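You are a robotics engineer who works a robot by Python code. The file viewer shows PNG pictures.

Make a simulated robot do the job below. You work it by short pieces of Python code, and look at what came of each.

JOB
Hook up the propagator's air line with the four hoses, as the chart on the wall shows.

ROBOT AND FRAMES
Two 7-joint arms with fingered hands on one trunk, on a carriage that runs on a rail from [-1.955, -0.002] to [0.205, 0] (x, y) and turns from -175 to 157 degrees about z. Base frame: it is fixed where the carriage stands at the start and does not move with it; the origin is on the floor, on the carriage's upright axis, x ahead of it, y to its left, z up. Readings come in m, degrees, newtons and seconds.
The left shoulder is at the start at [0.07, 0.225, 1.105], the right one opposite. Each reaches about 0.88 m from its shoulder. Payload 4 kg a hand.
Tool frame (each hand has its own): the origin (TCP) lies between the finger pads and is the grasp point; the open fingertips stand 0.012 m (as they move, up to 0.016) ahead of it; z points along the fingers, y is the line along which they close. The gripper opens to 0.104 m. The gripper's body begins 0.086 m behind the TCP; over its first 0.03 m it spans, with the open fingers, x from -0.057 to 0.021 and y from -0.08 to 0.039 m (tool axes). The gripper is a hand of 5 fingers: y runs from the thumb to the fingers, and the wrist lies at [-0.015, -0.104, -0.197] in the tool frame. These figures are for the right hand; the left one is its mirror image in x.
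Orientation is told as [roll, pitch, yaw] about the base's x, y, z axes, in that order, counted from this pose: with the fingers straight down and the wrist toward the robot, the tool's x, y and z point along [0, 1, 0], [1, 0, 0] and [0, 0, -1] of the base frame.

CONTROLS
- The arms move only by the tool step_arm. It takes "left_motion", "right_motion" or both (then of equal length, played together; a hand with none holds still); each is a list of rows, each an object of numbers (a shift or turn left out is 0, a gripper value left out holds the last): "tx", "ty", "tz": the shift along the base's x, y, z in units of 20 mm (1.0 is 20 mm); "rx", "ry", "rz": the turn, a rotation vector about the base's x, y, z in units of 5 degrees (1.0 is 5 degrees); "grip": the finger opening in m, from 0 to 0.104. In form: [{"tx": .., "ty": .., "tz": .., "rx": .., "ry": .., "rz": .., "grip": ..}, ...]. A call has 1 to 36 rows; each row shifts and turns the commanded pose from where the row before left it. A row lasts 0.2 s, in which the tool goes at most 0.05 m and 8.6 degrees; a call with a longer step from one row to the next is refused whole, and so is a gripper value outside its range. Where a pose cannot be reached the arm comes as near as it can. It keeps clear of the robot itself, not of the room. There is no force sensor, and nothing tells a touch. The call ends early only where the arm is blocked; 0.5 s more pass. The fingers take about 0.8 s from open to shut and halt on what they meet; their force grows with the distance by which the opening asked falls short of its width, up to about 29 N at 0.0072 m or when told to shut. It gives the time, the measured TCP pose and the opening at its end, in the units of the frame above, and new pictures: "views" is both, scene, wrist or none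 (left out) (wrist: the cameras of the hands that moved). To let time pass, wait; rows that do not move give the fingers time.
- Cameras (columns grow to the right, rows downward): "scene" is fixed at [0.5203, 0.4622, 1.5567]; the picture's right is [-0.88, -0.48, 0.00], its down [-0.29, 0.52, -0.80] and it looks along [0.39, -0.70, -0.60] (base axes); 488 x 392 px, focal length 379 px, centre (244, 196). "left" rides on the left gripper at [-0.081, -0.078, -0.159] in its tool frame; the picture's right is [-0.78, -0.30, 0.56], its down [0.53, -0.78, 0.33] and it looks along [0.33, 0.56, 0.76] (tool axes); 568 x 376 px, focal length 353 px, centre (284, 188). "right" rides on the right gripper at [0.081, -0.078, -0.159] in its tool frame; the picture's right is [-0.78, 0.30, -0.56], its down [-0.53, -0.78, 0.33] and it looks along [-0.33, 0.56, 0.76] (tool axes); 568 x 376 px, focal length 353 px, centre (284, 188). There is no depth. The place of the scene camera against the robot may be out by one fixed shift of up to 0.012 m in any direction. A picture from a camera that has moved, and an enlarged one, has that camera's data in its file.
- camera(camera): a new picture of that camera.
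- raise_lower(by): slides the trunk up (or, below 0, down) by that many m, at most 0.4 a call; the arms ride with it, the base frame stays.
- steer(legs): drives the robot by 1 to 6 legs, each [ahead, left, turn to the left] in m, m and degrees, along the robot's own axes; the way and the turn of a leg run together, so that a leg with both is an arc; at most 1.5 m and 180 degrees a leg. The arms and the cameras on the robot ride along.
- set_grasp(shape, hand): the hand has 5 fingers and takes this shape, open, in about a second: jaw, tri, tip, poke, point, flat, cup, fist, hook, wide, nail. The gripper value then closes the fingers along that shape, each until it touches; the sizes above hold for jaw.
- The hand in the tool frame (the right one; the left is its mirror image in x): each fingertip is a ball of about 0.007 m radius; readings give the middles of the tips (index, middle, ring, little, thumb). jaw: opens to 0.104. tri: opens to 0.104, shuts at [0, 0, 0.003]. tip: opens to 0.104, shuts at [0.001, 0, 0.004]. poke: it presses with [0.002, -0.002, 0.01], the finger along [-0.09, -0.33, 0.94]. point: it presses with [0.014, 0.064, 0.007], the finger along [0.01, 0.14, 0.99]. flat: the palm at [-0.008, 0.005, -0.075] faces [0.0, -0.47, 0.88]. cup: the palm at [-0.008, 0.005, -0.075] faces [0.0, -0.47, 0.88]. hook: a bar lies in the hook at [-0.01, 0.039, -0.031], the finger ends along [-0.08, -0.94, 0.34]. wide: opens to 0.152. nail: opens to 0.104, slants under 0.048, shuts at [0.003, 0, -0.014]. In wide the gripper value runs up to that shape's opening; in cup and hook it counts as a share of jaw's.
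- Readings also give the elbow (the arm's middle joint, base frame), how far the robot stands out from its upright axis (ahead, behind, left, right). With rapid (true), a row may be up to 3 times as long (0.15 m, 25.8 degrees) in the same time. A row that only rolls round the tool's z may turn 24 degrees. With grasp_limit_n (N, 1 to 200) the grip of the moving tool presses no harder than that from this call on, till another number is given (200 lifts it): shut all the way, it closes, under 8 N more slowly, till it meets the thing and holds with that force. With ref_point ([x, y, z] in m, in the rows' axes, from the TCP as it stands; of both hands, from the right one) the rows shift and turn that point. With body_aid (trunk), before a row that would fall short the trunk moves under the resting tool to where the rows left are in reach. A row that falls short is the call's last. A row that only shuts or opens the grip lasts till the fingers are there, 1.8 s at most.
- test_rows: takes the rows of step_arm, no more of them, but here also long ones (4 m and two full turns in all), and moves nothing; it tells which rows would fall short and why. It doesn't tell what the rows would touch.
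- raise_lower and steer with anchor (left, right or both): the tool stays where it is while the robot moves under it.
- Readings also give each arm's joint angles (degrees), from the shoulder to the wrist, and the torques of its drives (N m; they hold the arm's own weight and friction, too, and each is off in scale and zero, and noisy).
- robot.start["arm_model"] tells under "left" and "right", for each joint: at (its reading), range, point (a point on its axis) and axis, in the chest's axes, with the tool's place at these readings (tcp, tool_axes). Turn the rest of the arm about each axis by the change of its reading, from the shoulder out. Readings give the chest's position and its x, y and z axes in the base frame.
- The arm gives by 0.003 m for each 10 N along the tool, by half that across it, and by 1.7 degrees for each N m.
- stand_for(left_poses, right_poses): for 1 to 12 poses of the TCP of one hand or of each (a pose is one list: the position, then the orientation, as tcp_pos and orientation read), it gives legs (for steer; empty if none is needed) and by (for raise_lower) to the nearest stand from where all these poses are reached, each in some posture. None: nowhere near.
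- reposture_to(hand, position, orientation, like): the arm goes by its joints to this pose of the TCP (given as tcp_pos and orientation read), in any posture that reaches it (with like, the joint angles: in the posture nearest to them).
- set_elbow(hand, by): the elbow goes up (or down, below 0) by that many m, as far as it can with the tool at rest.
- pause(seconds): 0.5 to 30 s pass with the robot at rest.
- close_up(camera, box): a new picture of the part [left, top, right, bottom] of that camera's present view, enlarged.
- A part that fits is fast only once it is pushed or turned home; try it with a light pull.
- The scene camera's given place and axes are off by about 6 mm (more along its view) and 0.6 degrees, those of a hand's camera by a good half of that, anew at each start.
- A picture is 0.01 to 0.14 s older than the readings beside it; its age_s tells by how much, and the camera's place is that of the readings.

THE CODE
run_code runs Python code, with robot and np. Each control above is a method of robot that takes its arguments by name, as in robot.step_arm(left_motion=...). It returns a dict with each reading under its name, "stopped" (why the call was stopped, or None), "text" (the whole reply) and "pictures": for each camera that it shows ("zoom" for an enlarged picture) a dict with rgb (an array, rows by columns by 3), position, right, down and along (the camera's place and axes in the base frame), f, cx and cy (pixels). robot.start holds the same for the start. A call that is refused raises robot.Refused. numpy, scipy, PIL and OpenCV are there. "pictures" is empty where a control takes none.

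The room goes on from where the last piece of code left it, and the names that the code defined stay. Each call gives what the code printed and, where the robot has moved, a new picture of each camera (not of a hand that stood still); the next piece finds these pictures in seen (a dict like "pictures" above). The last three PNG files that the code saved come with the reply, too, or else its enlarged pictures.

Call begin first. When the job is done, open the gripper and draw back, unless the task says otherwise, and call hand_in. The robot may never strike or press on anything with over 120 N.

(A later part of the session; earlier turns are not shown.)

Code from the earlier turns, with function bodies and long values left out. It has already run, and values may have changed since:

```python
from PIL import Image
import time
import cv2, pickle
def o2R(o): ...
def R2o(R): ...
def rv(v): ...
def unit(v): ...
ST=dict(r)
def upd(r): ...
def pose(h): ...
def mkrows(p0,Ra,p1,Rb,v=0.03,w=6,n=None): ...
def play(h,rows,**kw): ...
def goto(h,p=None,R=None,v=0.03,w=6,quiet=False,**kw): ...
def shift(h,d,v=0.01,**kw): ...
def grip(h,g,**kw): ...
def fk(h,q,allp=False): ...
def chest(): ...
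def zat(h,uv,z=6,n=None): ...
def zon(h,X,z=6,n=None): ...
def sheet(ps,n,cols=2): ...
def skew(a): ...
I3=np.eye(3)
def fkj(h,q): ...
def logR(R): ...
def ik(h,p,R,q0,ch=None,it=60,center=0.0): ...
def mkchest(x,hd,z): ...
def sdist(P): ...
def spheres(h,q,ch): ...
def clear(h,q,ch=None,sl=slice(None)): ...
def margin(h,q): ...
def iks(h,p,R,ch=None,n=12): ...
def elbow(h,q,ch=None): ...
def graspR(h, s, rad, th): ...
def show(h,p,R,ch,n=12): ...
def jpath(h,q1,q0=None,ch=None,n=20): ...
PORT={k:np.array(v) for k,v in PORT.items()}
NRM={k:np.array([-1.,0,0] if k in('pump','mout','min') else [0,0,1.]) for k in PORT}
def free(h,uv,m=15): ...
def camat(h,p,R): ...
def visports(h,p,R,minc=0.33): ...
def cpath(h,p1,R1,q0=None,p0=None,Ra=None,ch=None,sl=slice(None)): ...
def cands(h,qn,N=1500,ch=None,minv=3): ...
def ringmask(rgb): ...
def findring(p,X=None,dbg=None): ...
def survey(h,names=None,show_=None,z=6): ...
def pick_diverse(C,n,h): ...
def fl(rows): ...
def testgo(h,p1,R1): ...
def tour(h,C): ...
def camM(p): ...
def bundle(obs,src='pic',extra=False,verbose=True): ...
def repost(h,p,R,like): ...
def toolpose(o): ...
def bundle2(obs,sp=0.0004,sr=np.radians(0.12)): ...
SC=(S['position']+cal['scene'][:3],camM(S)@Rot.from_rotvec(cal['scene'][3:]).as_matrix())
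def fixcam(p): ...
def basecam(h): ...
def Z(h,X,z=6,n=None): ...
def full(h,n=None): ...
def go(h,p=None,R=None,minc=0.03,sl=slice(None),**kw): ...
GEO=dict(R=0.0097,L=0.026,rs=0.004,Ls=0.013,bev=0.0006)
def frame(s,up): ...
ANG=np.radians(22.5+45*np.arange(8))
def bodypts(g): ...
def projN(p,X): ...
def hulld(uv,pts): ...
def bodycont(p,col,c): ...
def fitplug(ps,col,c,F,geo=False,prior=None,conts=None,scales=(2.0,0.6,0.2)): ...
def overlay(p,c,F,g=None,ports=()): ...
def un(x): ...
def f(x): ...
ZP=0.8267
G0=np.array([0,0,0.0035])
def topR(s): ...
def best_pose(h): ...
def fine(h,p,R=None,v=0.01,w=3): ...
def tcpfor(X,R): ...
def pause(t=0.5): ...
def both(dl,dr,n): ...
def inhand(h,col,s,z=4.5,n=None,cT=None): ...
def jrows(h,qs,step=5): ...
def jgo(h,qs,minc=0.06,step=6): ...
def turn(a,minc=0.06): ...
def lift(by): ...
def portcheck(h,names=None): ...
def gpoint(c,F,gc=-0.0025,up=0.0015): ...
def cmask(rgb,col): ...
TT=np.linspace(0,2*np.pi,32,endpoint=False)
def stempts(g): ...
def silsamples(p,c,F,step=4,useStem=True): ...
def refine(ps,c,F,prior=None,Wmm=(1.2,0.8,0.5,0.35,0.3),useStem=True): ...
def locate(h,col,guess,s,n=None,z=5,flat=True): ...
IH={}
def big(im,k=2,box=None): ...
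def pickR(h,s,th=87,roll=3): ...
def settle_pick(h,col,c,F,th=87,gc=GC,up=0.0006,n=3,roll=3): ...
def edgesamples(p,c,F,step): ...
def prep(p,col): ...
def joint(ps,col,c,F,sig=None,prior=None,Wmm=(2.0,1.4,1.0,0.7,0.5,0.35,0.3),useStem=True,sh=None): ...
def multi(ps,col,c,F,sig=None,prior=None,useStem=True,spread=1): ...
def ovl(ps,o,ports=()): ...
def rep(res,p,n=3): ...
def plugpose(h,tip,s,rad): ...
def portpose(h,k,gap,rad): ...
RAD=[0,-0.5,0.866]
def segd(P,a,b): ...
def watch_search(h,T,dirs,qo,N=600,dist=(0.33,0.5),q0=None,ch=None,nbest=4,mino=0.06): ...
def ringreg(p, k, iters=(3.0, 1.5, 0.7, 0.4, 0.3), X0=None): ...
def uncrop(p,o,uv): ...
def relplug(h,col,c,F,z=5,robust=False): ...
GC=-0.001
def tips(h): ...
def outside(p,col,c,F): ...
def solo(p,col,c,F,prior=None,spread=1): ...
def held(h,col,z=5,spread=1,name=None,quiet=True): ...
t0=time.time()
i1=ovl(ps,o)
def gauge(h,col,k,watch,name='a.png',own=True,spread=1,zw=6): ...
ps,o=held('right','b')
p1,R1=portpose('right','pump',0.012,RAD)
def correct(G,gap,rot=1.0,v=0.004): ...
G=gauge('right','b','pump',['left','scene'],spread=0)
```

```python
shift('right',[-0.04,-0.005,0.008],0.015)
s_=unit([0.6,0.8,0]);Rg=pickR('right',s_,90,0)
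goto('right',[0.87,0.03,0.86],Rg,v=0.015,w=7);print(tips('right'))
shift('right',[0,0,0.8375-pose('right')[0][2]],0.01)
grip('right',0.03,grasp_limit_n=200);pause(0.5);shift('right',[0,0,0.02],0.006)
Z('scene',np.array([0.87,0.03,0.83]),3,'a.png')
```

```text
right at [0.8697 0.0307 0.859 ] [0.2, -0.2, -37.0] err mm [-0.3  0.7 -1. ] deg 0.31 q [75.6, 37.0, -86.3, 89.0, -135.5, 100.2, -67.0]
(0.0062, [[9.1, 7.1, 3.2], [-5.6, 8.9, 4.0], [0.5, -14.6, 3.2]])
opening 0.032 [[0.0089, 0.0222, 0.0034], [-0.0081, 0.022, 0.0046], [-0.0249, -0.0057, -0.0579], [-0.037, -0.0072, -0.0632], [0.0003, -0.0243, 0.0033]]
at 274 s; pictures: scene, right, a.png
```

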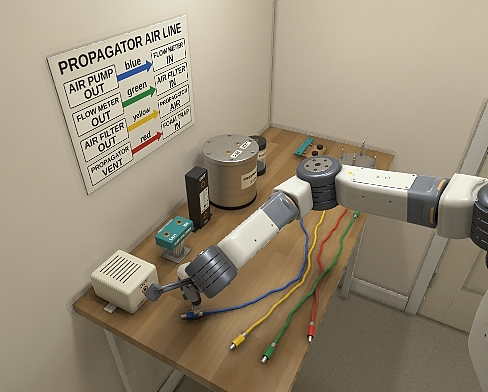

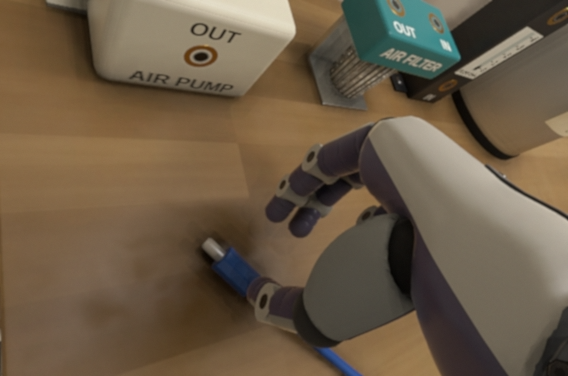

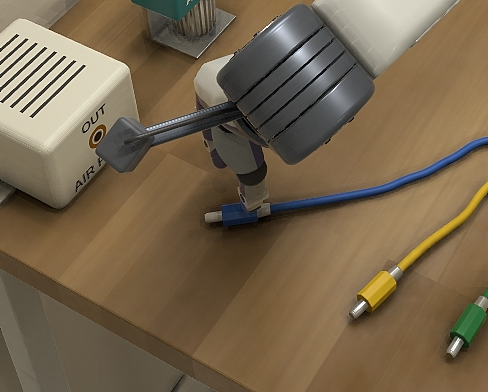

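```python
BP=bodypts(GEO);SP=stempts(GEO);FP=np.concatenate([np.c_[np.full(16,x),r_*np.cos(TT[::2]),r_*np.sin(TT[::2])] for x,r_ in((-0.013,0.0056),(-0.023,0.0046))])
FA=np.radians(45*np.arange(8));V8=np.c_[np.zeros(8),GEO['R']*np.cos(ANG),GEO['R']*np.sin(ANG)]*0.995;EX=np.array([0.0128,0,0])
def hull_(uv):
    hv=cv2.convexHull(uv.astype(np.float32),returnPoints=False)[:,0];a=uv[hv];d=np.roll(a,-1,0)-a;L=np.maximum(np.hypot(d[:,0],d[:,1]),1e-9);N=np.c_[d[:,1],-d[:,0]]/L[:,None]
    if ((a-a.mean(0))*N).sum()<0:N=-N
    k=L>0.05;return hv,N[k],(a*N).sum(1)[k]
def hd_(H,u):return (u@H[1].T-H[2]).max(1)
def hulld(uv,pts):return hd_(hull_(uv),pts)
def edgesF(p,c,F,step):
    cam=F.T@(p['position']-c);nc=np.linalg.norm(cam);H,W=p['rgb'].shape[:2];front=cam[0]>.013;back=cam[0]<-.013
    buv=projN(p,BP@F.T+c);suv=projN(p,SP@F.T+c);Hb=hull_(buv);Hs=hull_(suv);Hf=hull_(projN(p,FP@F.T+c))
    A=[BP[Hb[0]],SP[Hs[0]]];B=[BP[np.roll(Hb[0],-1)],SP[np.roll(Hs[0],-1)]];K=[np.zeros(len(Hb[0])),np.full(len(Hs[0]),2)]
    vis=(cam[1]*np.cos(FA)+cam[2]*np.sin(FA)-0.0075)/nc>0.12;m=vis&np.roll(vis,-1);A.append(V8[m]-EX*.9);B.append(V8[m]+EX*.9);K.append(np.ones(m.sum()))
    for sg in(1,-1):
        if (sg*cam[0]-0.013)/nc>0.15:A.append(np.roll(V8,1,0)[vis]+sg*EX);B.append(V8[vis]+sg*EX);K.append(np.ones(vis.sum()))
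    A=np.concatenate(A);B=np.concatenate(B);K=np.concatenate(K);ua=projN(p,A@F.T+c);ub=projN(p,B@F.T+c);d=ub-ua;L=np.hypot(d[:,0],d[:,1])
    n=np.where(L>1.5,np.maximum(1,np.round(L/step)),0).astype(int);i=np.repeat(np.arange(len(n)),n);t=(np.arange(n.sum())-np.repeat(np.cumsum(n)-n,n)+.5)/n[i]
    X=A[i]+t[:,None]*(B-A)[i];u=ua[i]+t[:,None]*d[i];N=np.c_[d[i,1],-d[i,0]]/L[i,None];k=K[i];w0=np.minimum(1,(L[i]/n[i])/step)
    ok=(u[:,0]>6)&(u[:,1]>6)&(u[:,0]<W-6)&(u[:,1]<H-6)
    okS=(X[:,0]>0.0135) if front else hd_(Hb,u)>2
    okB=((hd_(Hs,u)>2)|((not front)&(X[:,0]<0.012)))&((hd_(Hf,u)>2)|((not back)&(X[:,0]>-0.012)))
    ok&=np.where(k==2,okS,okB);return X[ok],N[ok],k[ok],u[ok],w0[ok]
def prep(p,col):
    if p.get('col')!=col:
        p['lab']=cv2.GaussianBlur(cv2.cvtColor(np.asarray(p['rgb']).astype(np.float32)/255,cv2.COLOR_RGB2Lab),(0,0),1.0);m=cmask(p['rgb'],col);p['mask']=m;p['col']=col
        p['dt']=cv2.distanceTransform((1-m).astype(np.uint8),cv2.DIST_L2,3);p.pop('ct',None)
def rmap(im,S_):return cv2.remap(im,S_[...,0].astype(np.float32),S_[...,1].astype(np.float32),cv2.INTER_LINEAR,borderMode=cv2.BORDER_REPLICATE)
def expR(v):
    a=np.linalg.norm(v)
    if a<1e-9:return I3
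    K=skew(v/a);return I3+np.sin(a)*K+(1-np.cos(a))*K@K
def getct(p,col,c):
    if 'ct' not in p:
        try:p['ct']=bodycont(p,col,c)[0][::2]
        except Exception:p['ct']=None
    return p['ct']
def joint(ps,col,c,F,sig=None,pri=(),Wmm=(2.0,1.4,1.0,0.7,0.5,0.35,0.3),sh=None,rot=None,usemask=True):
    # pri: list of (vector, point, weight per mm); rot: (F0, weight per rad)
    sig=sig or [0]+[1.0]*(len(ps)-1);n=len(ps);sh=np.zeros((n,2)) if sh is None else sh.copy();c=np.array(c,float)
    for p in ps:prep(p,col)
    for W in Wmm:
        Js=[];Rs=[];Ws=[];cnt=[];outs=[]
        for j,p in enumerate(ps):
            ci=c+sh[j,0]*p['right']+sh[j,1]*p['down'];sc=p['f']/((ci-p['position'])@p['along'])/1000;X,N,K,u,w0=edgesF(p,ci,F,max(1.2,sc*0.5));w=max(1.5,W*sc);t=np.arange(-np.ceil(w)-1,np.ceil(w)+1.01,0.5)
            if len(X)==0:cnt.append(0);outs.append(0);continue
            pr=rmap(p['lab'],u[:,None,:]+t[None,:,None]*N[:,None,:]-0.5);gr=np.sqrt(((pr[:,2:]-pr[:,:-2])**2).sum(2));tt=t[1:-1];k=np.argmax(np.sqrt(gr)*np.exp(-0.25*(tt/w)**2),1);ar=np.arange(len(k));gm=gr[ar,k]
            kk=np.clip(k,1,len(tt)-2);a_,b_,c_=gr[ar,kk-1],gr[ar,kk],gr[ar,kk+1];d=tt[k]+np.clip(0.5*(a_-c_)/np.minimum(a_-2*b_+c_,-1e-6),-.5,.5)*0.5
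            wt=np.clip(gm/np.where(K==1,1.2,2.0),0,1)*(k>0)*(k<len(tt)-1)*(gm>0.35)*w0
            dm=rmap(p['dt'],(u+d[:,None]*N-.5)[None])[0]/sc;q_=min(1,sc/6)**0.5
            wt=wt*np.where(K==2,1.0,np.where(K==1,0.6*(dm<0.3),np.where(dm<max(0.5,1.5/sc),1,0.35*(dm<2))))*q_
            r_=-d/sc;XW=X@F.T;no=0
            ct=getct(p,col,ci) if usemask else None
            if ct is not None:
                buv=projN(p,BP@F.T+ci);Hb=hull_(buv);dd=ct@Hb[1].T-Hb[2];e=dd.argmax(1);dv=dd.max(1)/sc;m=(dv>0.2)&(dv<4)
                no=float(np.clip((dv[m]-0.2)/0.3,0,1).sum()*2/(sc*0.5))*q_
                if m.any():
                    nv=np.argmin(((ct[m][:,None]-buv[None])**2).sum(2),1);XW=np.r_[XW,BP[nv]@F.T];N=np.r_[N,Hb[1][e[m]]];u=np.r_[u,ct[m]];r_=np.r_[r_,-(dv[m]-0.15)];wt=np.r_[wt,np.full(m.sum(),-0.6*q_)]
            xh=(u-[p['cx'],p['cy']])/p['f'];g=N[:,:1]*p['right']+N[:,1:]*p['down']-(N*xh).sum(1)[:,None]*p['along']
            J=np.zeros((len(g),6+2*n));J[:,:3]=g;J[:,3:6]=np.cross(XW*1000,g);J[:,6+2*j]=g@p['right'];J[:,7+2*j]=g@p['down']
            Js.append(J);Rs.append(r_);Ws.append(wt);cnt.append(len(g));outs.append(no)
        J=np.concatenate(Js);r0=np.concatenate(Rs);wt=np.concatenate(Ws);P_=np.zeros((6+2*n,6+2*n));b=np.zeros(6+2*n)
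        P_[:3,:3]+=I3*0.002;P_[3:6,3:6]+=I3*1.0
        for v,X0,w_ in pri:P_[:3,:3]+=w_**2*np.outer(v,v);b[:3]+=w_**2*np.array(v)*((c-X0)@v)*1000
        if rot is not None:P_[3:6,3:6]+=I3*rot[1]**2;b[3:6]+=rot[1]**2*logR(F@rot[0].T)
        for j in range(n):
            w_=(0.25/max(sig[j],0.002))**2;P_[6+2*j,6+2*j]+=w_;P_[7+2*j,7+2*j]+=w_;b[6+2*j:8+2*j]+=w_*sh[j]*1000
        x=np.zeros(6+2*n)
        for it in range(4):
            r_=r0+J@x;w2=wt**2/(1+(r_/np.where(wt<0,max(W,0.6),W*0.3))**2)**1.5
            x=-np.linalg.solve((J.T*w2)@J+P_,(J.T*w2)@r0+b)
        r_=r0+J@x;c=c+x[:3]/1000;F=expR(x[3:6])@F;sh=sh+x[6:].reshape(n,2)/1000
    s_=np.maximum(wt,0)*np.exp(-(r_/0.1)**2);idx=np.cumsum([0]+cnt)
    return c,F,sh,[round(float(s_[a:b_].sum()-1.5*o),1) for a,b_,o in zip(idx[:-1],idx[1:],outs)]
WL=(4,3,2,1.4,1,.7,.5,.35,.3);WS=(1,.7,.5,.35,.3)
def solo(p,col,c,F,pri=(),spread=1):
    st=[(0,0,0),(15,0,0),(-15,0,0)]+([(0,12,0),(0,-12,0),(0,0,12),(0,0,-12),(22,0,0)] if spread else [])
    res=[joint([p],col,c,F@rv(a),None,pri,WL) for a in st]+[joint([p],col,c,F,None,pri,WS)]
    for rnd in range(3):
        res.sort(key=lambda o:-o[3][0]);b=res[0]
        for a in((8,0,0),(-8,0,0),(0,5,0),(0,-5,0),(0,0,5),(0,0,-5)):res.append(joint([p],col,b[0],b[1]@rv(a),None,pri,WS))
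        if max(o[3][0] for o in res)<b[3][0]+3:break
    res.sort(key=lambda o:-o[3][0]);return res
def heldpic(h,z=5):
    tp,R=pose(h);cT,FT=IH[h];p=Z(h,tp+R@(cT+FT[:,0]*0.005),z);p['t']=ST['clock'];p['tips']=tips(h);return p
def heldfit(p,col,spread=1,quiet=True):
    h=p['cam'];cT,FT=IH[h];tp,R=p['TP'],p['TR'];res=solo(p,col,tp+R@cT,R@FT,[(R[:,2],tp+R@[0,0,0.0065],0.12)],spread);rep(res,p,1 if quiet else 3);o=res[0];IH[h]=(R.T@(o[0]-tp),R.T@o[1]);return o
def held(h,col,z=5,spread=1,name=None,quiet=True):
    p=heldpic(h,z);o=heldfit(p,col,spread,quiet)
    if name:sheet(ovl([p],o),name)
    return [p],o
# test on stored pictures
p=G['ps'][-1];p.pop('col',None);IH['right']=(np.array([-0.001,-0.002,0.007]),frame([1,0,0],[0,0,-1]));t0=time.time();o=heldfit(p,'b',1,False);print(time.time()-t0)
t0=time.time();o2=joint([p],'b',o[0],o[1]);print(time.time()-t0);t0=time.time();_=Z('right',o[0]);print('zoom',time.time()-t0)
sheet(ovl([p],o),'a.png')
```

```text
c [ 0.2 -2.2  7.9] s [0.937 0.024 0.348] tip [24.6 -1.6 17. ] [-0.  0.] [95.5]
  c [ 0.2 -2.3  7.9] s [0.937 0.025 0.347] tip [24.6 -1.6 16.9] [-0.  0.] [94.3]
  c [ 0.1 -2.3  8.1] s [0.941 0.028 0.338] tip [24.6 -1.6 16.9] [-0.  0.] [89.4]
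0.33643436431884766
0.011687517166137695
zoom 0.4414238929748535
at 274 s; pictures: a.png
```

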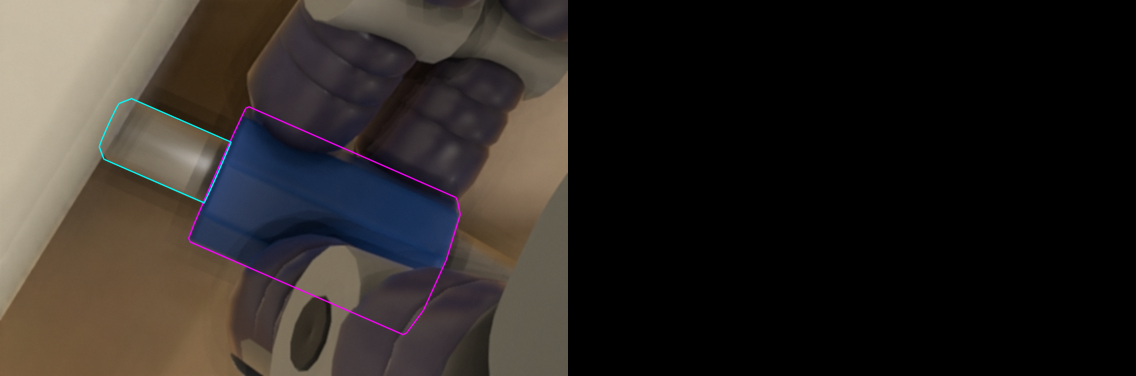

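```python
def relplug(h,col,c,F,z=5):
    p=Z(h,c+F[:,0]*0.003,z);o=solo(p,col,c,F,spread=0)[0]
    c,F=o[0],o[1];tp,R=p['TP'],p['TR'];return c,F,R.T@(c-tp),R.T@F,o[3],overlay(p,c,F),tp,R
def settle_pick(h,col,c,F,th=90,gc=-0.001,roll=0.5,press=0.001):
    for up in(0.005,None,'chk'):
        o=relplug(h,col,c,F);c,F=o[0],o[1];want=gpoint(c,F,gc,0.0);e=o[6]+o[7]@G0-want;Rg=pickR(h,F[:,0],th,roll)
        print(' plug',c,np.round(F[:,0],3),o[4],'err',np.round(e*1000,1),'deg',np.round(np.degrees(logR(o[7]@Rg.T)),1))
        if up=='chk':break
        d=tcpfor(want+[0,0,up if up else 0.002-press],Rg)-o[6]
        play(h,mkrows(np.zeros(3),o[7],d,Rg,0.005,2))
    IH[h]=(o[2],o[3]);return o
def monitor(h,col,n=6,dt=2.0,name='a.png'):
    P=[]
    for i in range(n):
        P.append(heldpic(h))
        if i<n-1:pause(dt)
    ims=[]
    for p in P:print(p['t'],p['tips']);o=heldfit(p,col);ims+=ovl([p],o)
    sheet([ims[0],ims[-1]],name)
shift('right',[0,0,0.02])
c,F,i1=locate('right','b',[0.868,0.05,ZP],[0.8,0.6,0])
Rg=pickR('right',F[:,0],90,0.5);print(cpath('right',tcpfor(gpoint(c,F,GC,0.0),Rg),Rg));Image.fromarray(i1).save('a.png')
```

```text
right b c [0.8656 0.0424 0.8267] s [ 0.7833  0.6216 -0.0001] roll -5.3 (0.98, 0.01) rel tcp [ -4.5  11.3 -51.2]
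(array([  77.9,   29.9,  -93.8,   79.6, -128.3,  102.2,  -52.3]), np.float64(0.0), 13, (0.027, 'table', 't1'))
at 275 s; pictures: scene, right, a.png
```

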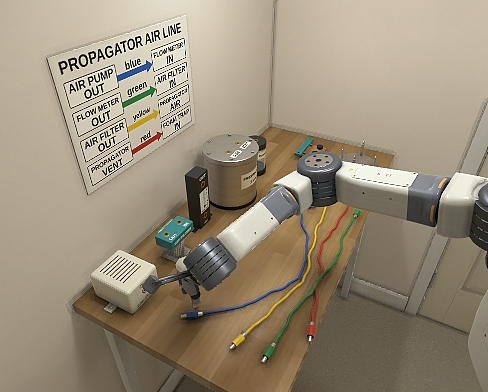

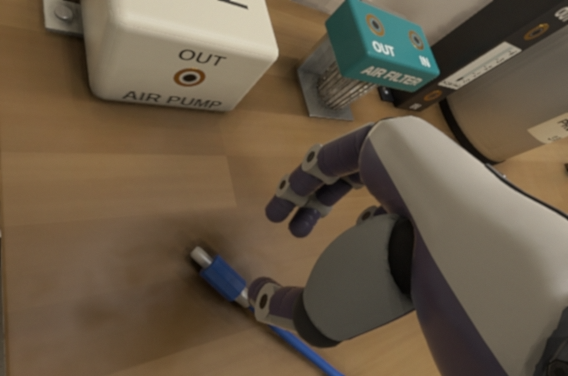

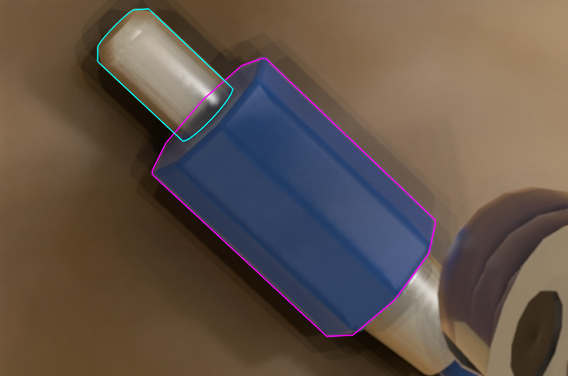

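```python
go('right',tcpfor(gpoint(c,F,GC,0.022),Rg),Rg,v=0.012,w=4,minc=0.01)
o=settle_pick('right','b',c,F)
grip('right',0.012);pause(0.5);print(tips('right'));held('right','b')
shift('right',[0,0,0.012],0.004);shift('right',[0,0,0.02],0.01)
monitor('right','b')
```

```text
right at [0.864  0.0403 0.852 ] [0.1, -0.5, -51.6] err mm [-0.8 -1.5 -0.2] deg 0.11 q [77.8, 30.9, -89.9, 81.6, -129.3, 105.5, -53.9]
 plug [0.8657 0.0427 0.8286] [ 0.795  0.606 -0.021] [105.9] err [-0.9 -1.  20.1] deg [ 0.1 -0.1  1.1]
 plug [0.8665 0.0437 0.8289] [0.769 0.638 0.044] [186.6] err [ 0.2 -0.   5. ] deg [ 0.1 -0.1 -2.2]
 plug [0.8664 0.0435 0.8274] [ 0.787  0.616 -0.015] [192.1] err [-0.9  0.8  1.4] deg [ 0.1 -0.1  1.3]
opening 0.0139 [[0.0076, 0.0128, 0.0032], [-0.0084, 0.0135, 0.0029], [-0.0249, -0.0067, -0.0616], [-0.0359, -0.0087, -0.0661], [0.0001, -0.0117, 0.0022]]
(0.0161, [[7.7, 13.2, 3.7], [-9.1, 13.3, 3.3], [0.8, -12.8, 1.9]])
  c [ 2.4 -0.5 -0.2] s [ 0.999 -0.035 -0.009] tip [28.4 -1.4 -0.4] [ 0. -0.] [74.9]
282.9 (0.0141, [[8.0, 12.6, 2.2], [-8.6, 13.0, 2.6], [-0.1, -11.9, 1.9]])
  c [0.2 1.8 6.1] s [ 1.     0.006 -0.012] tip [26.1  1.9  5.8] [ 0. -0.] [124.0]
284.9 (0.0134, [[9.4, 13.3, 4.5], [-8.1, 12.3, 2.5], [0.5, -13.2, 3.0]])
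  c [0.5 1.3 6.1] s [ 1.    -0.006 -0.022] tip [26.5  1.2  5.5] [ 0. -0.] [113.0]
286.9 (0.0141, [[9.4, 13.3, 4.5], [-8.6, 14.1, 3.7], [0.5, -13.2, 3.0]])
  c [0.3 1.7 7. ] s [ 0.998 -0.007 -0.062] tip [26.2  1.5  5.4] [-0.  0.] [120.6]
289.0 (0.0136, [[9.4, 13.3, 4.5], [-8.9, 13.3, 3.6], [0.3, -14.3, 3.1]])
  c [0.4 1.6 6.8] s [ 0.997 -0.006 -0.071] tip [26.3  1.4  5. ] [-0.  0.] [113.4]
291.0 (0.0115, [[9.4, 13.3, 4.5], [-8.9, 13.3, 3.6], [0.3, -14.3, 3.1]])
  c [1.4 0.3 6.2] s [ 0.982 -0.037 -0.187] tip [26.9 -0.7  1.3] [ 0. -0.] [132.8]
293.0 (0.0126, [[9.4, 13.3, 4.5], [-9.2, 13.7, 2.6], [-0.9, -13.0, 3.1]])
  c [0.7 1.5 7.1] s [ 0.995 -0.002 -0.102] tip [26.6  1.5  4.4] [-0.  0.] [133.8]
at 293 s; pictures: scene, right, a.png
```

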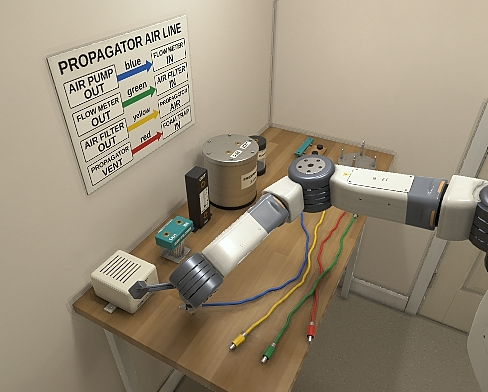

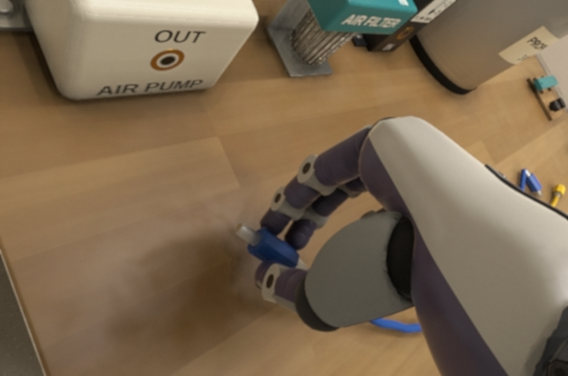

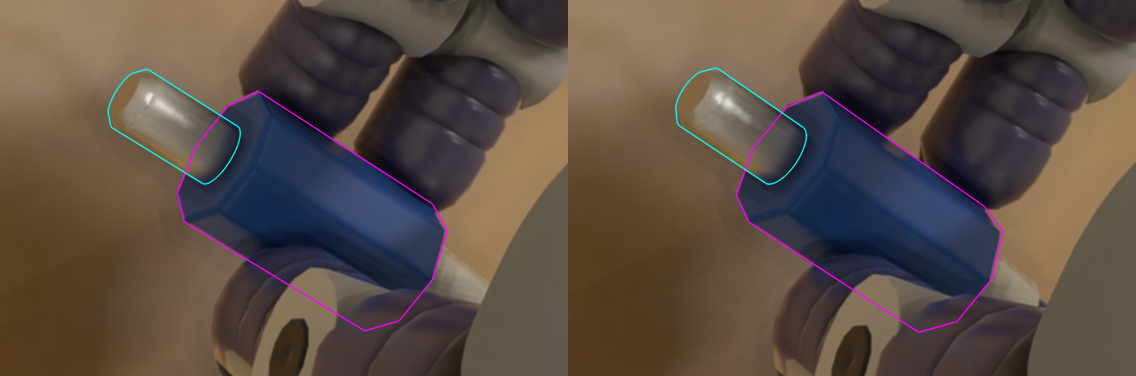

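```python
grip('right',0.0085);pause(0.5)
monitor('right','b',7)
```

```text
opening 0.0107 [[0.0087, 0.0121, 0.0038], [-0.0092, 0.0121, 0.0032], [-0.0253, -0.0041, -0.0645], [-0.0378, -0.0061, -0.0694], [0.0002, -0.0118, 0.003]]
294.4 (0.0108, [[7.4, 12.6, 4.9], [-9.0, 13.3, 3.6], [0.2, -11.8, 3.0]])
  c [0.4 2.  7.7] s [ 0.991  0.025 -0.129] tip [26.2  2.6  4.3] [-0.  0.] [131.7]
296.4 (0.0105, [[7.4, 12.6, 4.9], [-9.0, 13.3, 3.6], [0.2, -11.8, 3.0]])
  c [0.7 1.2 6.7] s [ 0.992  0.028 -0.121] tip [26.5  2.   3.5] [-0.  0.] [107.0]
298.4 (0.0107, [[8.9, 12.0, 4.1], [-9.0, 13.3, 3.6], [-0.2, -13.4, 2.6]])
  c [1.8 0.4 4.6] s [ 0.985 -0.026 -0.172] tip [27.4 -0.2  0.2] [ 0. -0.] [59.7]
300.5 (0.0108, [[7.8, 13.1, 3.6], [-8.9, 13.7, 2.3], [-0.2, -13.4, 2.6]])
  c [0.3 1.7 7.8] s [ 0.989  0.01  -0.146] tip [26.  2.  4.] [-0.  0.] [127.2]
302.5 (0.0107, [[8.1, 11.1, 3.7], [-8.5, 13.6, 2.9], [-0.2, -13.4, 2.6]])
  c [0.9 0.9 6.7] s [ 0.987 -0.003 -0.159] tip [26.6  0.9  2.6] [-0.  0.] [98.1]
304.5 (0.0107, [[8.3, 12.2, 4.4], [-8.0, 12.9, 4.1], [0.5, -12.6, 2.9]])
  c [1.7 0.7 6. ] s [ 0.98   0.006 -0.2  ] tip [27.1  0.9  0.8] [ 0. -0.] [90.8]
306.5 (0.0098, [[9.0, 13.0, 4.0], [-9.3, 13.1, 4.4], [0.1, -12.4, 2.8]])
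  c [1.4 0.8 7. ] s [ 0.972 -0.016 -0.232] tip [26.6  0.4  1. ] [-0.  0.] [128.7]
at 307 s; pictures: scene, a.png
```

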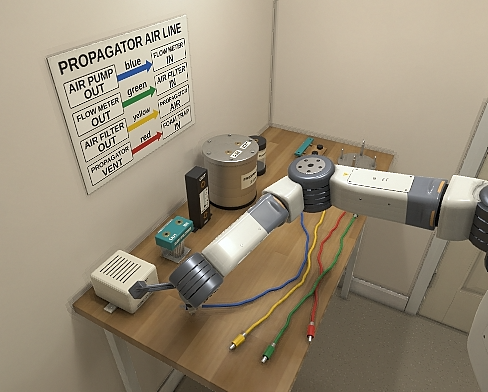

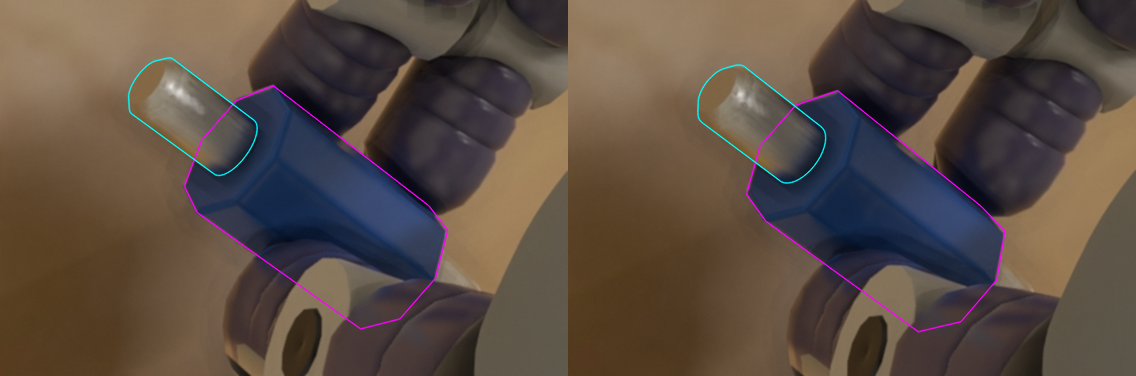

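```python
shift('right',[0,0,0.834-pose('right')[0][2]],0.01);grip('right',0.03);pause(0.5);shift('right',[0,0,0.025],0.008)
WREG={}
def watchpic(w,k,X,z=6):
    p=Z(w,X,z)
    if (w,k) in WREG:
        pos,M=WREG[(w,k)];p.update(position=pos,right=M[:,0],down=M[:,1],along=M[:,2])
    return p
def regpic(p,k):
    w=p['cam'];q=ringreg(p,k)
    good=q['reg'][2]>0.45 and q['reg'][1]>0.45
    if good:WREG[(w,k)]=(q['position'],camM(q));q['ok']=True;return q
    p['reg']=q['reg'];p['ok']=(w,k) in WREG;return p
def gauge(h,col,k,watch,own=True,spread=1,z=6,guess=None):
    ph=heldpic(h) if own else None
    if guess is None:tp,R=pose(h);cT,FT=IH[h];c=tp+R@cT;F=R@FT
    else:c,F=guess
    mid=0.5*(c+PORT[k]);ps=[watchpic(w,k,mid,z) for w in watch];t0=time.time()
    if own:o=heldfit(ph,col,spread);c,F=o[0],o[1];c=c+DELTA.get(h,np.zeros(3))
    ps=[regpic(p,k) for p in ps];sig=[0.15 if p['ok'] else 1.2 for p in ps];sh=np.zeros((len(ps)+own,2))
    for j,p in enumerate(ps):
        best=None
        for a,b in((0,0),(2,0),(-2,0),(0,2),(0,-2),(2,2),(-2,2),(2,-2),(-2,-2)):
            o=joint([p],col,c+(a*p['right']+b*p['down'])/1000,F,[0],[(p['along'],c,3)],(2,1.4,1,.6,.4,.3),rot=(F,50))
            if best is None or o[3][0]>best[3][0]:best=o
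        sh[j]=[(best[0]-c)@p['right'],(best[0]-c)@p['down']]
    if own:ps.append(ph);sig.append(1.5);dl=-DELTA.get(h,np.zeros(3));sh[-1]=[dl@ph['right'],dl@ph['down']]
    o=joint(ps,col,c,F,sig,(),(0.8,0.6,.5,.35,.3),sh=sh);c,F=o[0],o[1]
    if own:
        s=o[2][-1];dl=s[0]*ph['right']+s[1]*ph['down'];IH[h]=(ph['TR'].T@(c+dl-ph['TP']),ph['TR'].T@F);DELTA[h]=-dl*0.5
    tip=c+F[:,0]*0.026;e=tip-PORT[k];gap=e@NRM[k];lat=e-gap*NRM[k];ang=np.degrees(np.cross(F[:,0],-NRM[k]))
    print('t',ST['clock'],'gap',round(gap*1000,1),'lat',np.round(lat*1000,2),'turn',np.round(ang,1),'shifts',np.round(o[2].ravel()*1000,1),o[3],'reg',[p['reg'][1:3] for p in ps if 'reg' in p],'in hand',np.round(IH[h][0]*1000,1),np.round(IH[h][1][:,0],2),round(time.time()-t0,1))
    return dict(gap=gap,lat=lat,ang=ang,tip=tip,c=c,F=F,ps=ps,o=o,k=k,h=h)
DELTA={}
def gsheet(Gs,name='a.png',k=0.66):
    ims=[]
    for G in Gs:ims+=[cv2.resize(i,None,fx=k,fy=k,interpolation=cv2.INTER_AREA) for i in ovl(G['ps'],G['o'],[G['k']])]
    sheet(ims,name,len(Gs[0]['ps']))
def servo(h,col,k,watch,n=5,push=0.009,tol=0.0011,minscore=70):
    Gs=[]
    for i in range(n):
        G=gauge(h,col,k,watch);Gs.append(G);L=np.linalg.norm(G['lat']);A=np.linalg.norm(G['ang'])
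        if G['o'][3][-1]<minscore or L>0.02 or A>25:print('poor fit or far off: stop');break
        if G['gap']<0.0055 and L<tol and A<6:
            correct(G,-push,0.3,v=0.004);print('pushed',tips(h));Gs.append(gauge(h,col,k,watch));break
        correct(G,0.0025 if (L<0.004 and A<8) else 0.006,0.8 if A>2.5 else 0,v=0.006)
    return Gs
for w in('left','scene'):p=regpic(watchpic(w,'pump',PORT['pump']),'pump');print(w,p['reg'])
c,F,i1=locate('right','b',[0.866,0.043,ZP],[0.8,0.6,0]);Image.fromarray(i1).save('a.png')
```

```text
opening 0.0299 [[0.0088, 0.0225, 0.0044], [-0.008, 0.0226, 0.0024], [-0.0248, -0.0068, -0.0572], [-0.0356, -0.0077, -0.0619], [0.0002, -0.0224, 0.0025]]
left (array([0.74, 0.86]), 1.0, 0.99, 0.14)
scene (array([ 0.04, -0.18]), 0.18, 0.22, 0.1)
right b c [0.8655 0.0445 0.8267] s [0.7588 0.6514 0.    ] roll 0.1 (0.96, 0.046) rel tcp [  2.    2.4 -32.4]
at 311 s; pictures: scene, right, a.png
```

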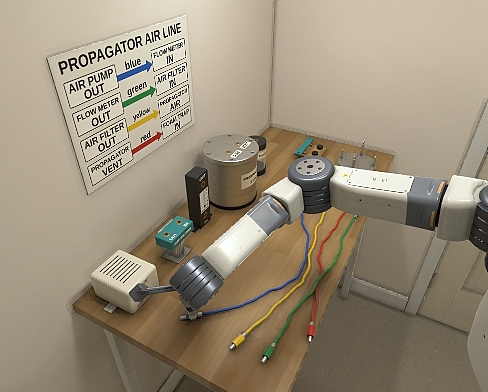

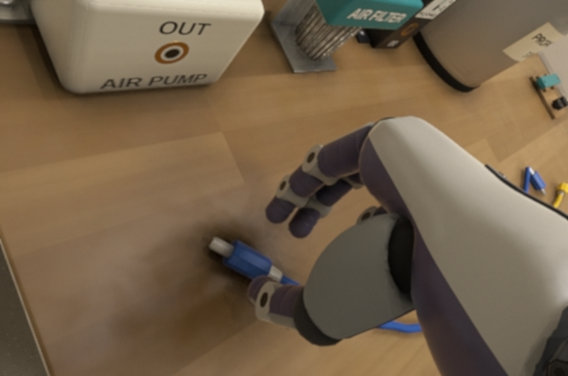

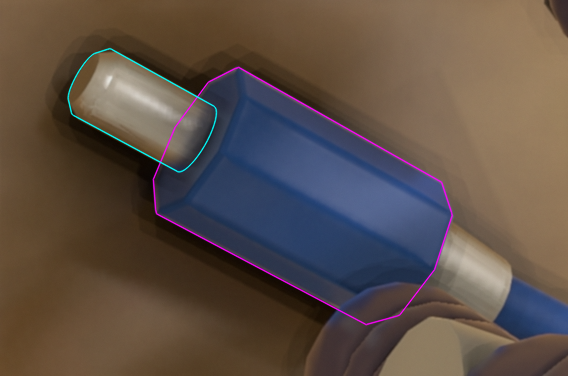

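```python
for k in PORT:WREG[('scene',k)]=SC
Rg=pickR('right',F[:,0],90,0.5);go('right',tcpfor(gpoint(c,F,GC,0.02),Rg),Rg,v=0.012,w=4,minc=0.01)
o=settle_pick('right','b',c,F,th=89,roll=1)
grip('right',0.0,grasp_limit_n=15);shift('right',[0,0,0.012],0.005)
ps,o=held('right','b');print(tips('right'))
p1,R1=portpose('right','pump',0.03,RAD);goto('right',p1,R1,v=0.02,w=7)
ps,o=held('right','b')
p1,R1=portpose('right','pump',0.008,RAD);goto('right',p1,R1,v=0.01,w=3)
Gs=servo('right','b','pump',['left','scene']);gsheet(Gs)
```

```text
right at [0.8652 0.0431 0.8491] [-0.2, -0.4, -48.9] err mm [ 0.5 -0.8 -1.1] deg 0.51 q [79.7, 31.1, -92.6, 82.1, -127.9, 103.4, -55.1]
 plug [0.8658 0.0453 0.8283] [ 0.769  0.639 -0.02 ] [120.8] err [-0.2 -1.4 18.1] deg [-0.3  1.3  1.3]
 plug [0.8657 0.0469 0.8289] [0.741 0.67  0.041] [190.6] err [-0.8  0.3  4.6] deg [-0.6  0.  -2.4]
 plug [0.8655 0.045  0.8285] [ 0.762  0.648 -0.016] [190.0] err [0.6 0.8 2.3] deg [0.2 0.1 1.8]
opening 0.0109 [[0.0094, 0.0115, 0.0036], [-0.0092, 0.0107, 0.0037], [-0.0247, -0.0073, -0.0601], [-0.0356, -0.0084, -0.0661], [0.0, -0.0131, 0.0015]]
  c [-0.2 -1.2  4.7] s [ 1.    -0.015 -0.009] tip [25.8 -1.6  4.4] [ 0. -0.] [81.0]
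(0.01, [[9.4, 11.5, 3.6], [-9.2, 10.7, 3.7], [-0.2, -14.3, 2.2]])
right at [0.9314 0.0516 0.8635] [-1.1, 30.1, -91.7] err mm [ 1.  -1.1  0.5] deg 0.7 q [76.6, 29.9, -74.3, 54.7, -108.3, 96.3, -40.6]
  c [-1.  -1.1  5.5] s [ 0.998 -0.052  0.045] tip [24.9 -2.5  6.6] [ 0. -0.] [107.9]
right at [0.9512 0.0512 0.8631] [0.9, 29.9, -93.2] err mm [-1.8 -1.1 -0.6] deg 0.28 q [77.6, 27.4, -74.8, 48.8, -109.7, 94.6, -41.1]
  c [-0.1 -1.7  4.6] s [0.996 0.003 0.092] tip [25.8 -1.6  7. ] [ 0. -0.] [107.7]
t 320.0 gap 8.9 lat [ 0.    0.07 -1.9 ] turn [ 0.  -2.2  1.3] shifts [ 0.   0.  -0.   0.   0.7 -1. ] [82.5, 16.0, 93.6] reg [(1.0, 0.97), (0.98, 0.93)] in hand [-0.4 -1.   6. ] [ 1.   -0.01  0.07] 0.6
  c [-1.4 -0.1  7.4] s [ 0.996 -0.037  0.079] tip [24.5 -1.1  9.4] [-0.  0.] [83.6]
t 322.8 gap 2.0 lat [0.   0.36 0.59] turn [ 0.   2.1 -1.6] shifts [-0.   0.  -0.  -0.  -0.3  0.6] [98.4, 28.2, 73.4] reg [(0.85, 0.83), (0.64, 0.63)] in hand [-0.6 -0.6  6.2] [ 1.   -0.06  0.04] 0.6
pushed (0.0092, [[9.0, 10.0, 3.8], [-8.7, 11.5, 4.3], [-0.8, -14.1, 2.0]])
  c [-1.  -1.5  4.3] s [ 1.    -0.014 -0.005] tip [25.  -1.9  4.2] [ 0. -0.] [36.2]
t 325.3 gap -6.7 lat [ 0.   -1.53  0.42] turn [0.  2.4 2.2] shifts [-0.  -0.  -0.  -0.   0.7  0.3] [83.1, 19.4, 35.8] reg [(0.83, 0.77), (0.33, 0.33)] in hand [-1.5 -0.9  5.5] [ 1.   -0.02  0.  ] 0.5
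at 325 s; pictures: scene, right, a.png
```

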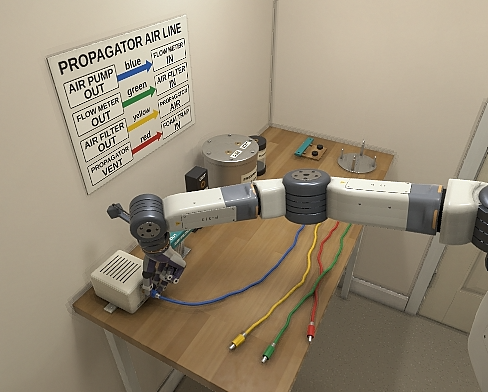

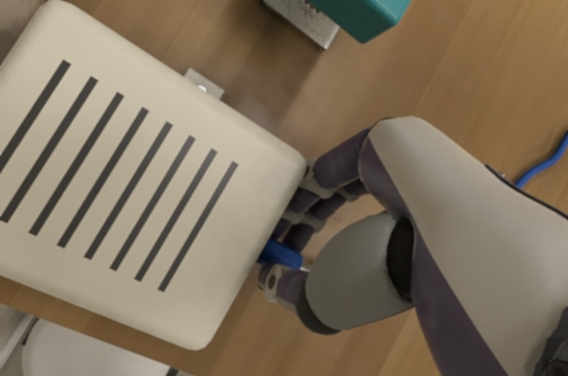

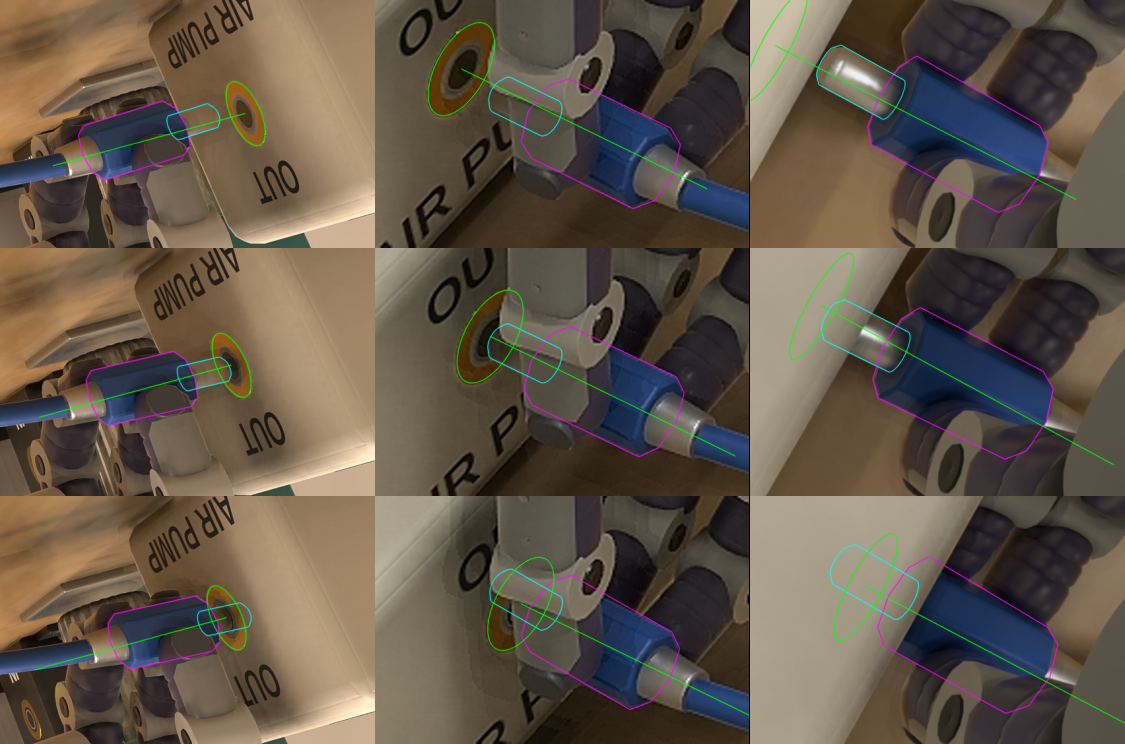

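```python
def depth(col,k,watch,name=None,d0=None):
    n=NRM[k];e1=np.array([0,1.,0]);e2=np.cross(n,e1);ps=[regpic(watchpic(w,k,PORT[k]+n*0.013),k) for w in watch];res=[]
    for d in np.arange(0.004,0.0145,0.002):
        for ro in(0,15,30):
            c=PORT[k]+n*(0.026-d);F=frame(-n,e1)@rv([ro,0,0])
            res.append(joint(ps,col,c,F,[0.15 if p['ok'] else 1.2 for p in ps],[(e1,c,4),(e2,c,4)],(1.4,1,.7,.5,.35,.3),rot=(F,12)))
    res.sort(key=lambda o:-sum(o[3]));o=res[0];d=0.026-(o[0]-PORT[k])@n
    print(k,'depth mm',round(d*1000,1),'tilt',np.round(np.degrees(np.cross(o[1][:,0],-n)),1),o[3],[round((0.026-(x[0]-PORT[k])@n)*1000,1) for x in res[1:4]],[p['reg'][1:3] for p in ps])
    ims=ovl(ps,o)
    if name:sheet(ims,name)
    return d,ims
ims=[]
d,i=depth('b','pump',['left']);ims+=i;print(ST['right_joint torques'])
for j in range(2):
    shift('right',[0.004,0,0],0.002);d,i=depth('b','pump',['left']);ims+=i;print(ST['right_tcp_pos'],tips('right'),ST['right_joint torques'])
sheet(ims,'a.png')
```

```text
pump depth mm 6.2 tilt [0.  1.  0.1] [72.0] [np.float64(6.3), np.float64(6.4), np.float64(6.4)] [(0.83, 0.81)]
[22.49, 1.26, 4.25, 2.13, -0.59, -1.02, -0.07]
pump depth mm 7.7 tilt [ 0.   1.8 -0.1] [63.8] [np.float64(7.6), np.float64(7.7), np.float64(8.3)] [(0.75, 0.7)]
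[0.9698, 0.0511, 0.8629] (0.0092, [[9.0, 10.0, 3.8], [-8.7, 11.5, 4.3], [-0.8, -14.1, 2.0]]) [23.75, 1.14, 4.72, 1.74, -0.98, -1.86, 0.0]
pump depth mm 8.8 tilt [0. 1. 0.] [58.6] [np.float64(9.2), np.float64(9.6), np.float64(9.0)] [(0.69, 0.7)]
[0.9716, 0.0502, 0.8637] (0.0093, [[8.4, 9.9, 3.6], [-8.7, 11.5, 4.3], [-2.4, -14.3, 2.4]]) [25.22, 2.76, 4.25, 0.26, -2.13, -3.39, 0.16]
at 327 s; pictures: scene, right, a.png
```

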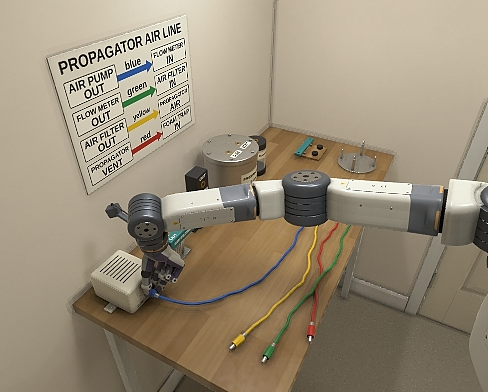

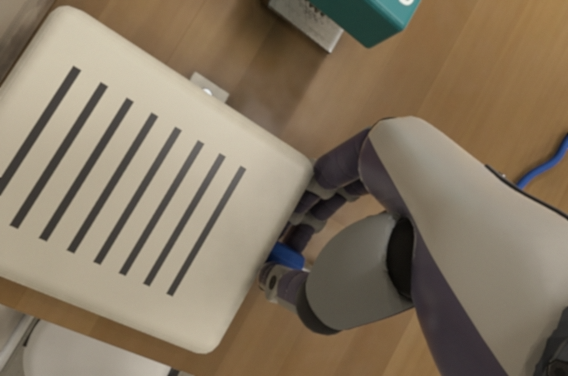

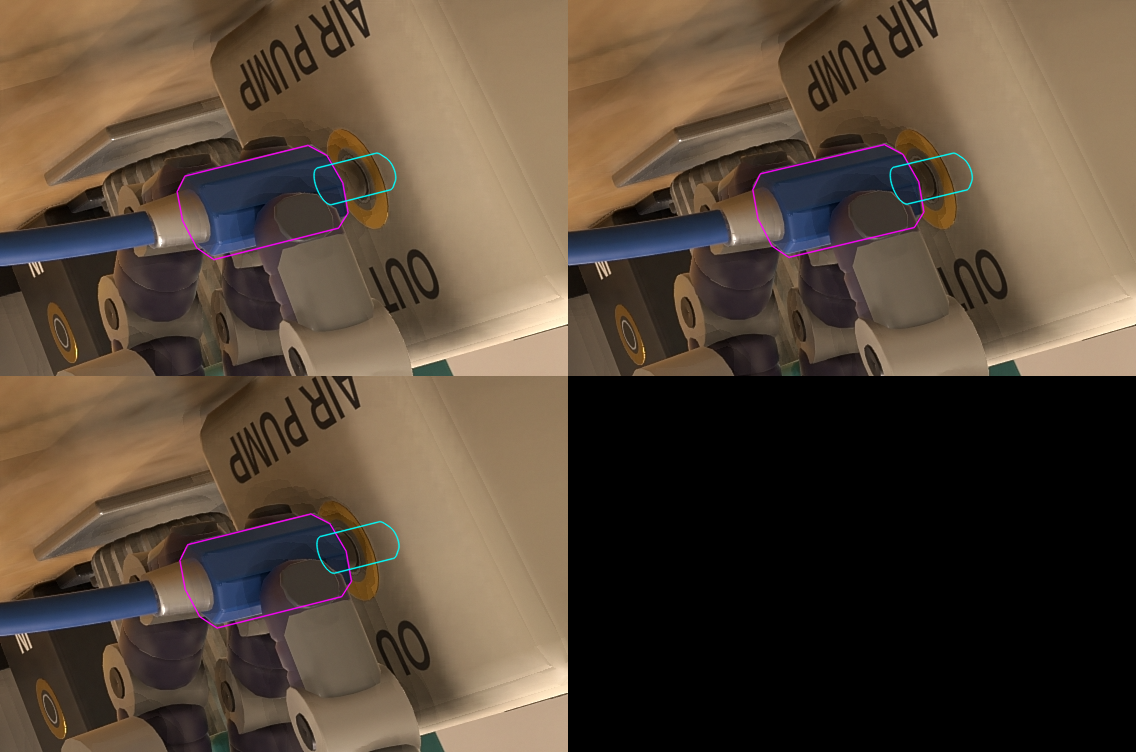

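```python
def force(h,tau0,tau=None):
    cp,cR=chest();p,R,P,A=fkj(h,ST[h+'_joint angles']);J=np.cross(A,p-P);dt=np.array(ST[h+'_joint torques'] if tau is None else tau)-np.array(tau0);w=np.array([.3,.3,.4,.5,1,1,1])
    return cR@np.linalg.lstsq(J*w[:,None],dt*w,rcond=None)[0]
shift('right',[-0.007,0,0],0.003);print(ST['right_joint torques'],ST['right_tcp_pos']);d,i1=depth('b','pump',['left'])
grip('right',0.027,grasp_limit_n=200);pause(0.5);print(ST['right_joint torques'],ST['right_tcp_pos']);d,i2=depth('b','pump',['left'])
sheet(i1+i2,'a.png')
```

```text
[21.21, 1.07, 4.29, 2.26, -0.24, -0.46, -0.22] [0.9717, 0.052, 0.8635]
pump depth mm 10.4 tilt [0.  1.6 0.2] [62.5] [np.float64(10.2), np.float64(10.1), np.float64(10.2)] [(0.63, 0.56)]
opening 0.0307 [[0.0089, 0.0239, 0.0028], [-0.009, 0.0209, 0.0042], [-0.0251, -0.0062, -0.0564], [-0.0367, -0.0068, -0.0644], [0.0, -0.0222, 0.0028]]
[20.57, 0.96, 4.18, 1.77, -0.17, -0.05, -0.27] [0.969, 0.0532, 0.8641]
pump depth mm 10.1 tilt [ 0.   1.3 -0.1] [77.3] [np.float64(10.1), np.float64(10.1), np.float64(10.1)] [(0.55, 0.52)]
at 330 s; pictures: scene, right, a.png
```

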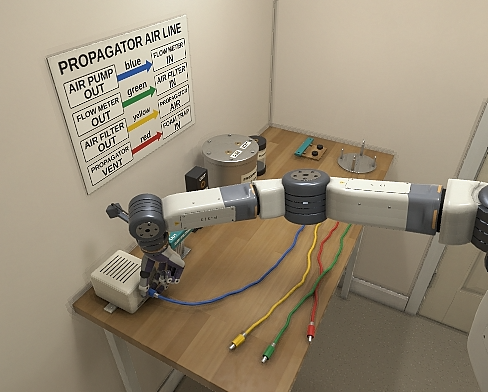

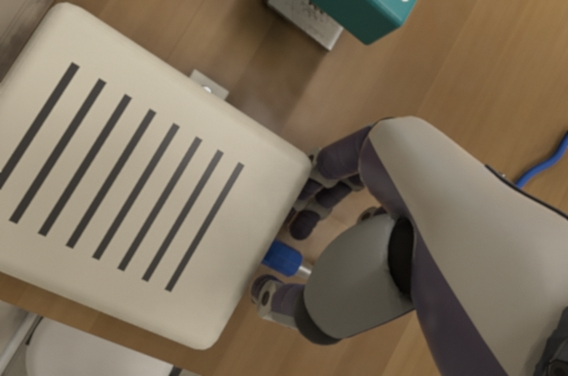

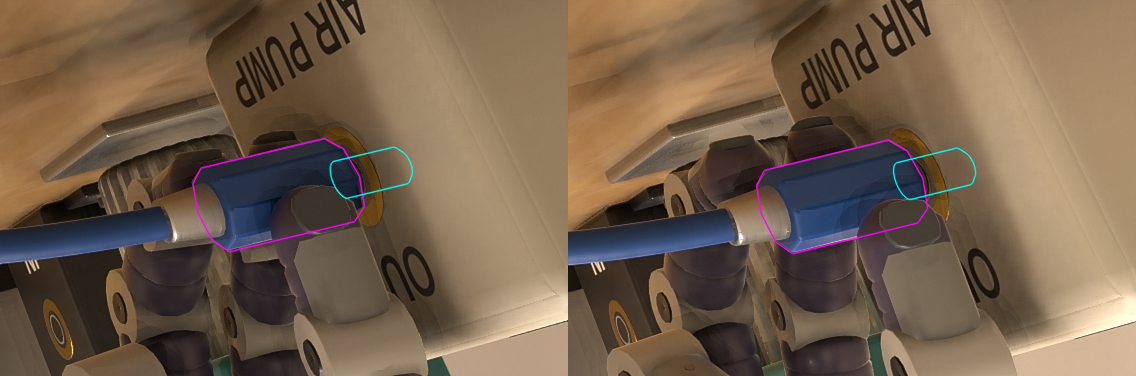

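```python
def regrip_pose(h,k,d,rad,th=75,gc=-0.005,deep=0.001):
    n=NRM[k];R=graspR(h,-n,rad,th);c=PORT[k]+n*(0.026-d);r_=unit(np.array(rad)-n*(n@rad));return tcpfor(c-n*gc-r_*deep,R),R
p1,R1=regrip_pose('right','pump',0.0101,RAD);print(p1-pose('right')[0],cpath('right',p1,R1))
shift('right',[-0.006,0,0],0.003);fine('right',p1,R1,v=0.004,w=3);pause(0.5);tau0=ST['right_joint torques']
d,i1=depth('b','pump',['left'])
grip('right',0.0,grasp_limit_n=18);print(force('right',tau0));d,i2=depth('b','pump',['left'])
sheet(i1+i2+[Z('right',PORT['pump']+[-0.015,0,0],4)],'a.png')
```

```text
[-0.0045  0.0016 -0.0025] (array([  78.1,   32.2,  -81.4,   61. , -114.1,   86.3,  -27.1]), np.float64(0.0), 26, (0.003, 'pump', 'i1'))
right fine err mm [-1.3 -0.8 -0.8] deg [0.2 0.5 0. ]
pump depth mm 10.2 tilt [0.  1.1 0.5] [67.1] [np.float64(10.5), np.float64(9.9), np.float64(10.1)] [(0.64, 0.69)]
opening 0.0093 [[0.0089, 0.0102, 0.0039], [-0.0091, 0.0097, 0.0032], [-0.0239, -0.0068, -0.0611], [-0.0348, -0.0077, -0.066], [0.0, -0.0127, 0.0024]]
[0.0969 0.3561 0.9546]
pump depth mm 10.0 tilt [0.  0.9 0.2] [68.3] [np.float64(10.0), np.float64(10.0), np.float64(10.0)] [(0.64, 0.68)]
at 334 s; pictures: scene, right, a.png
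```

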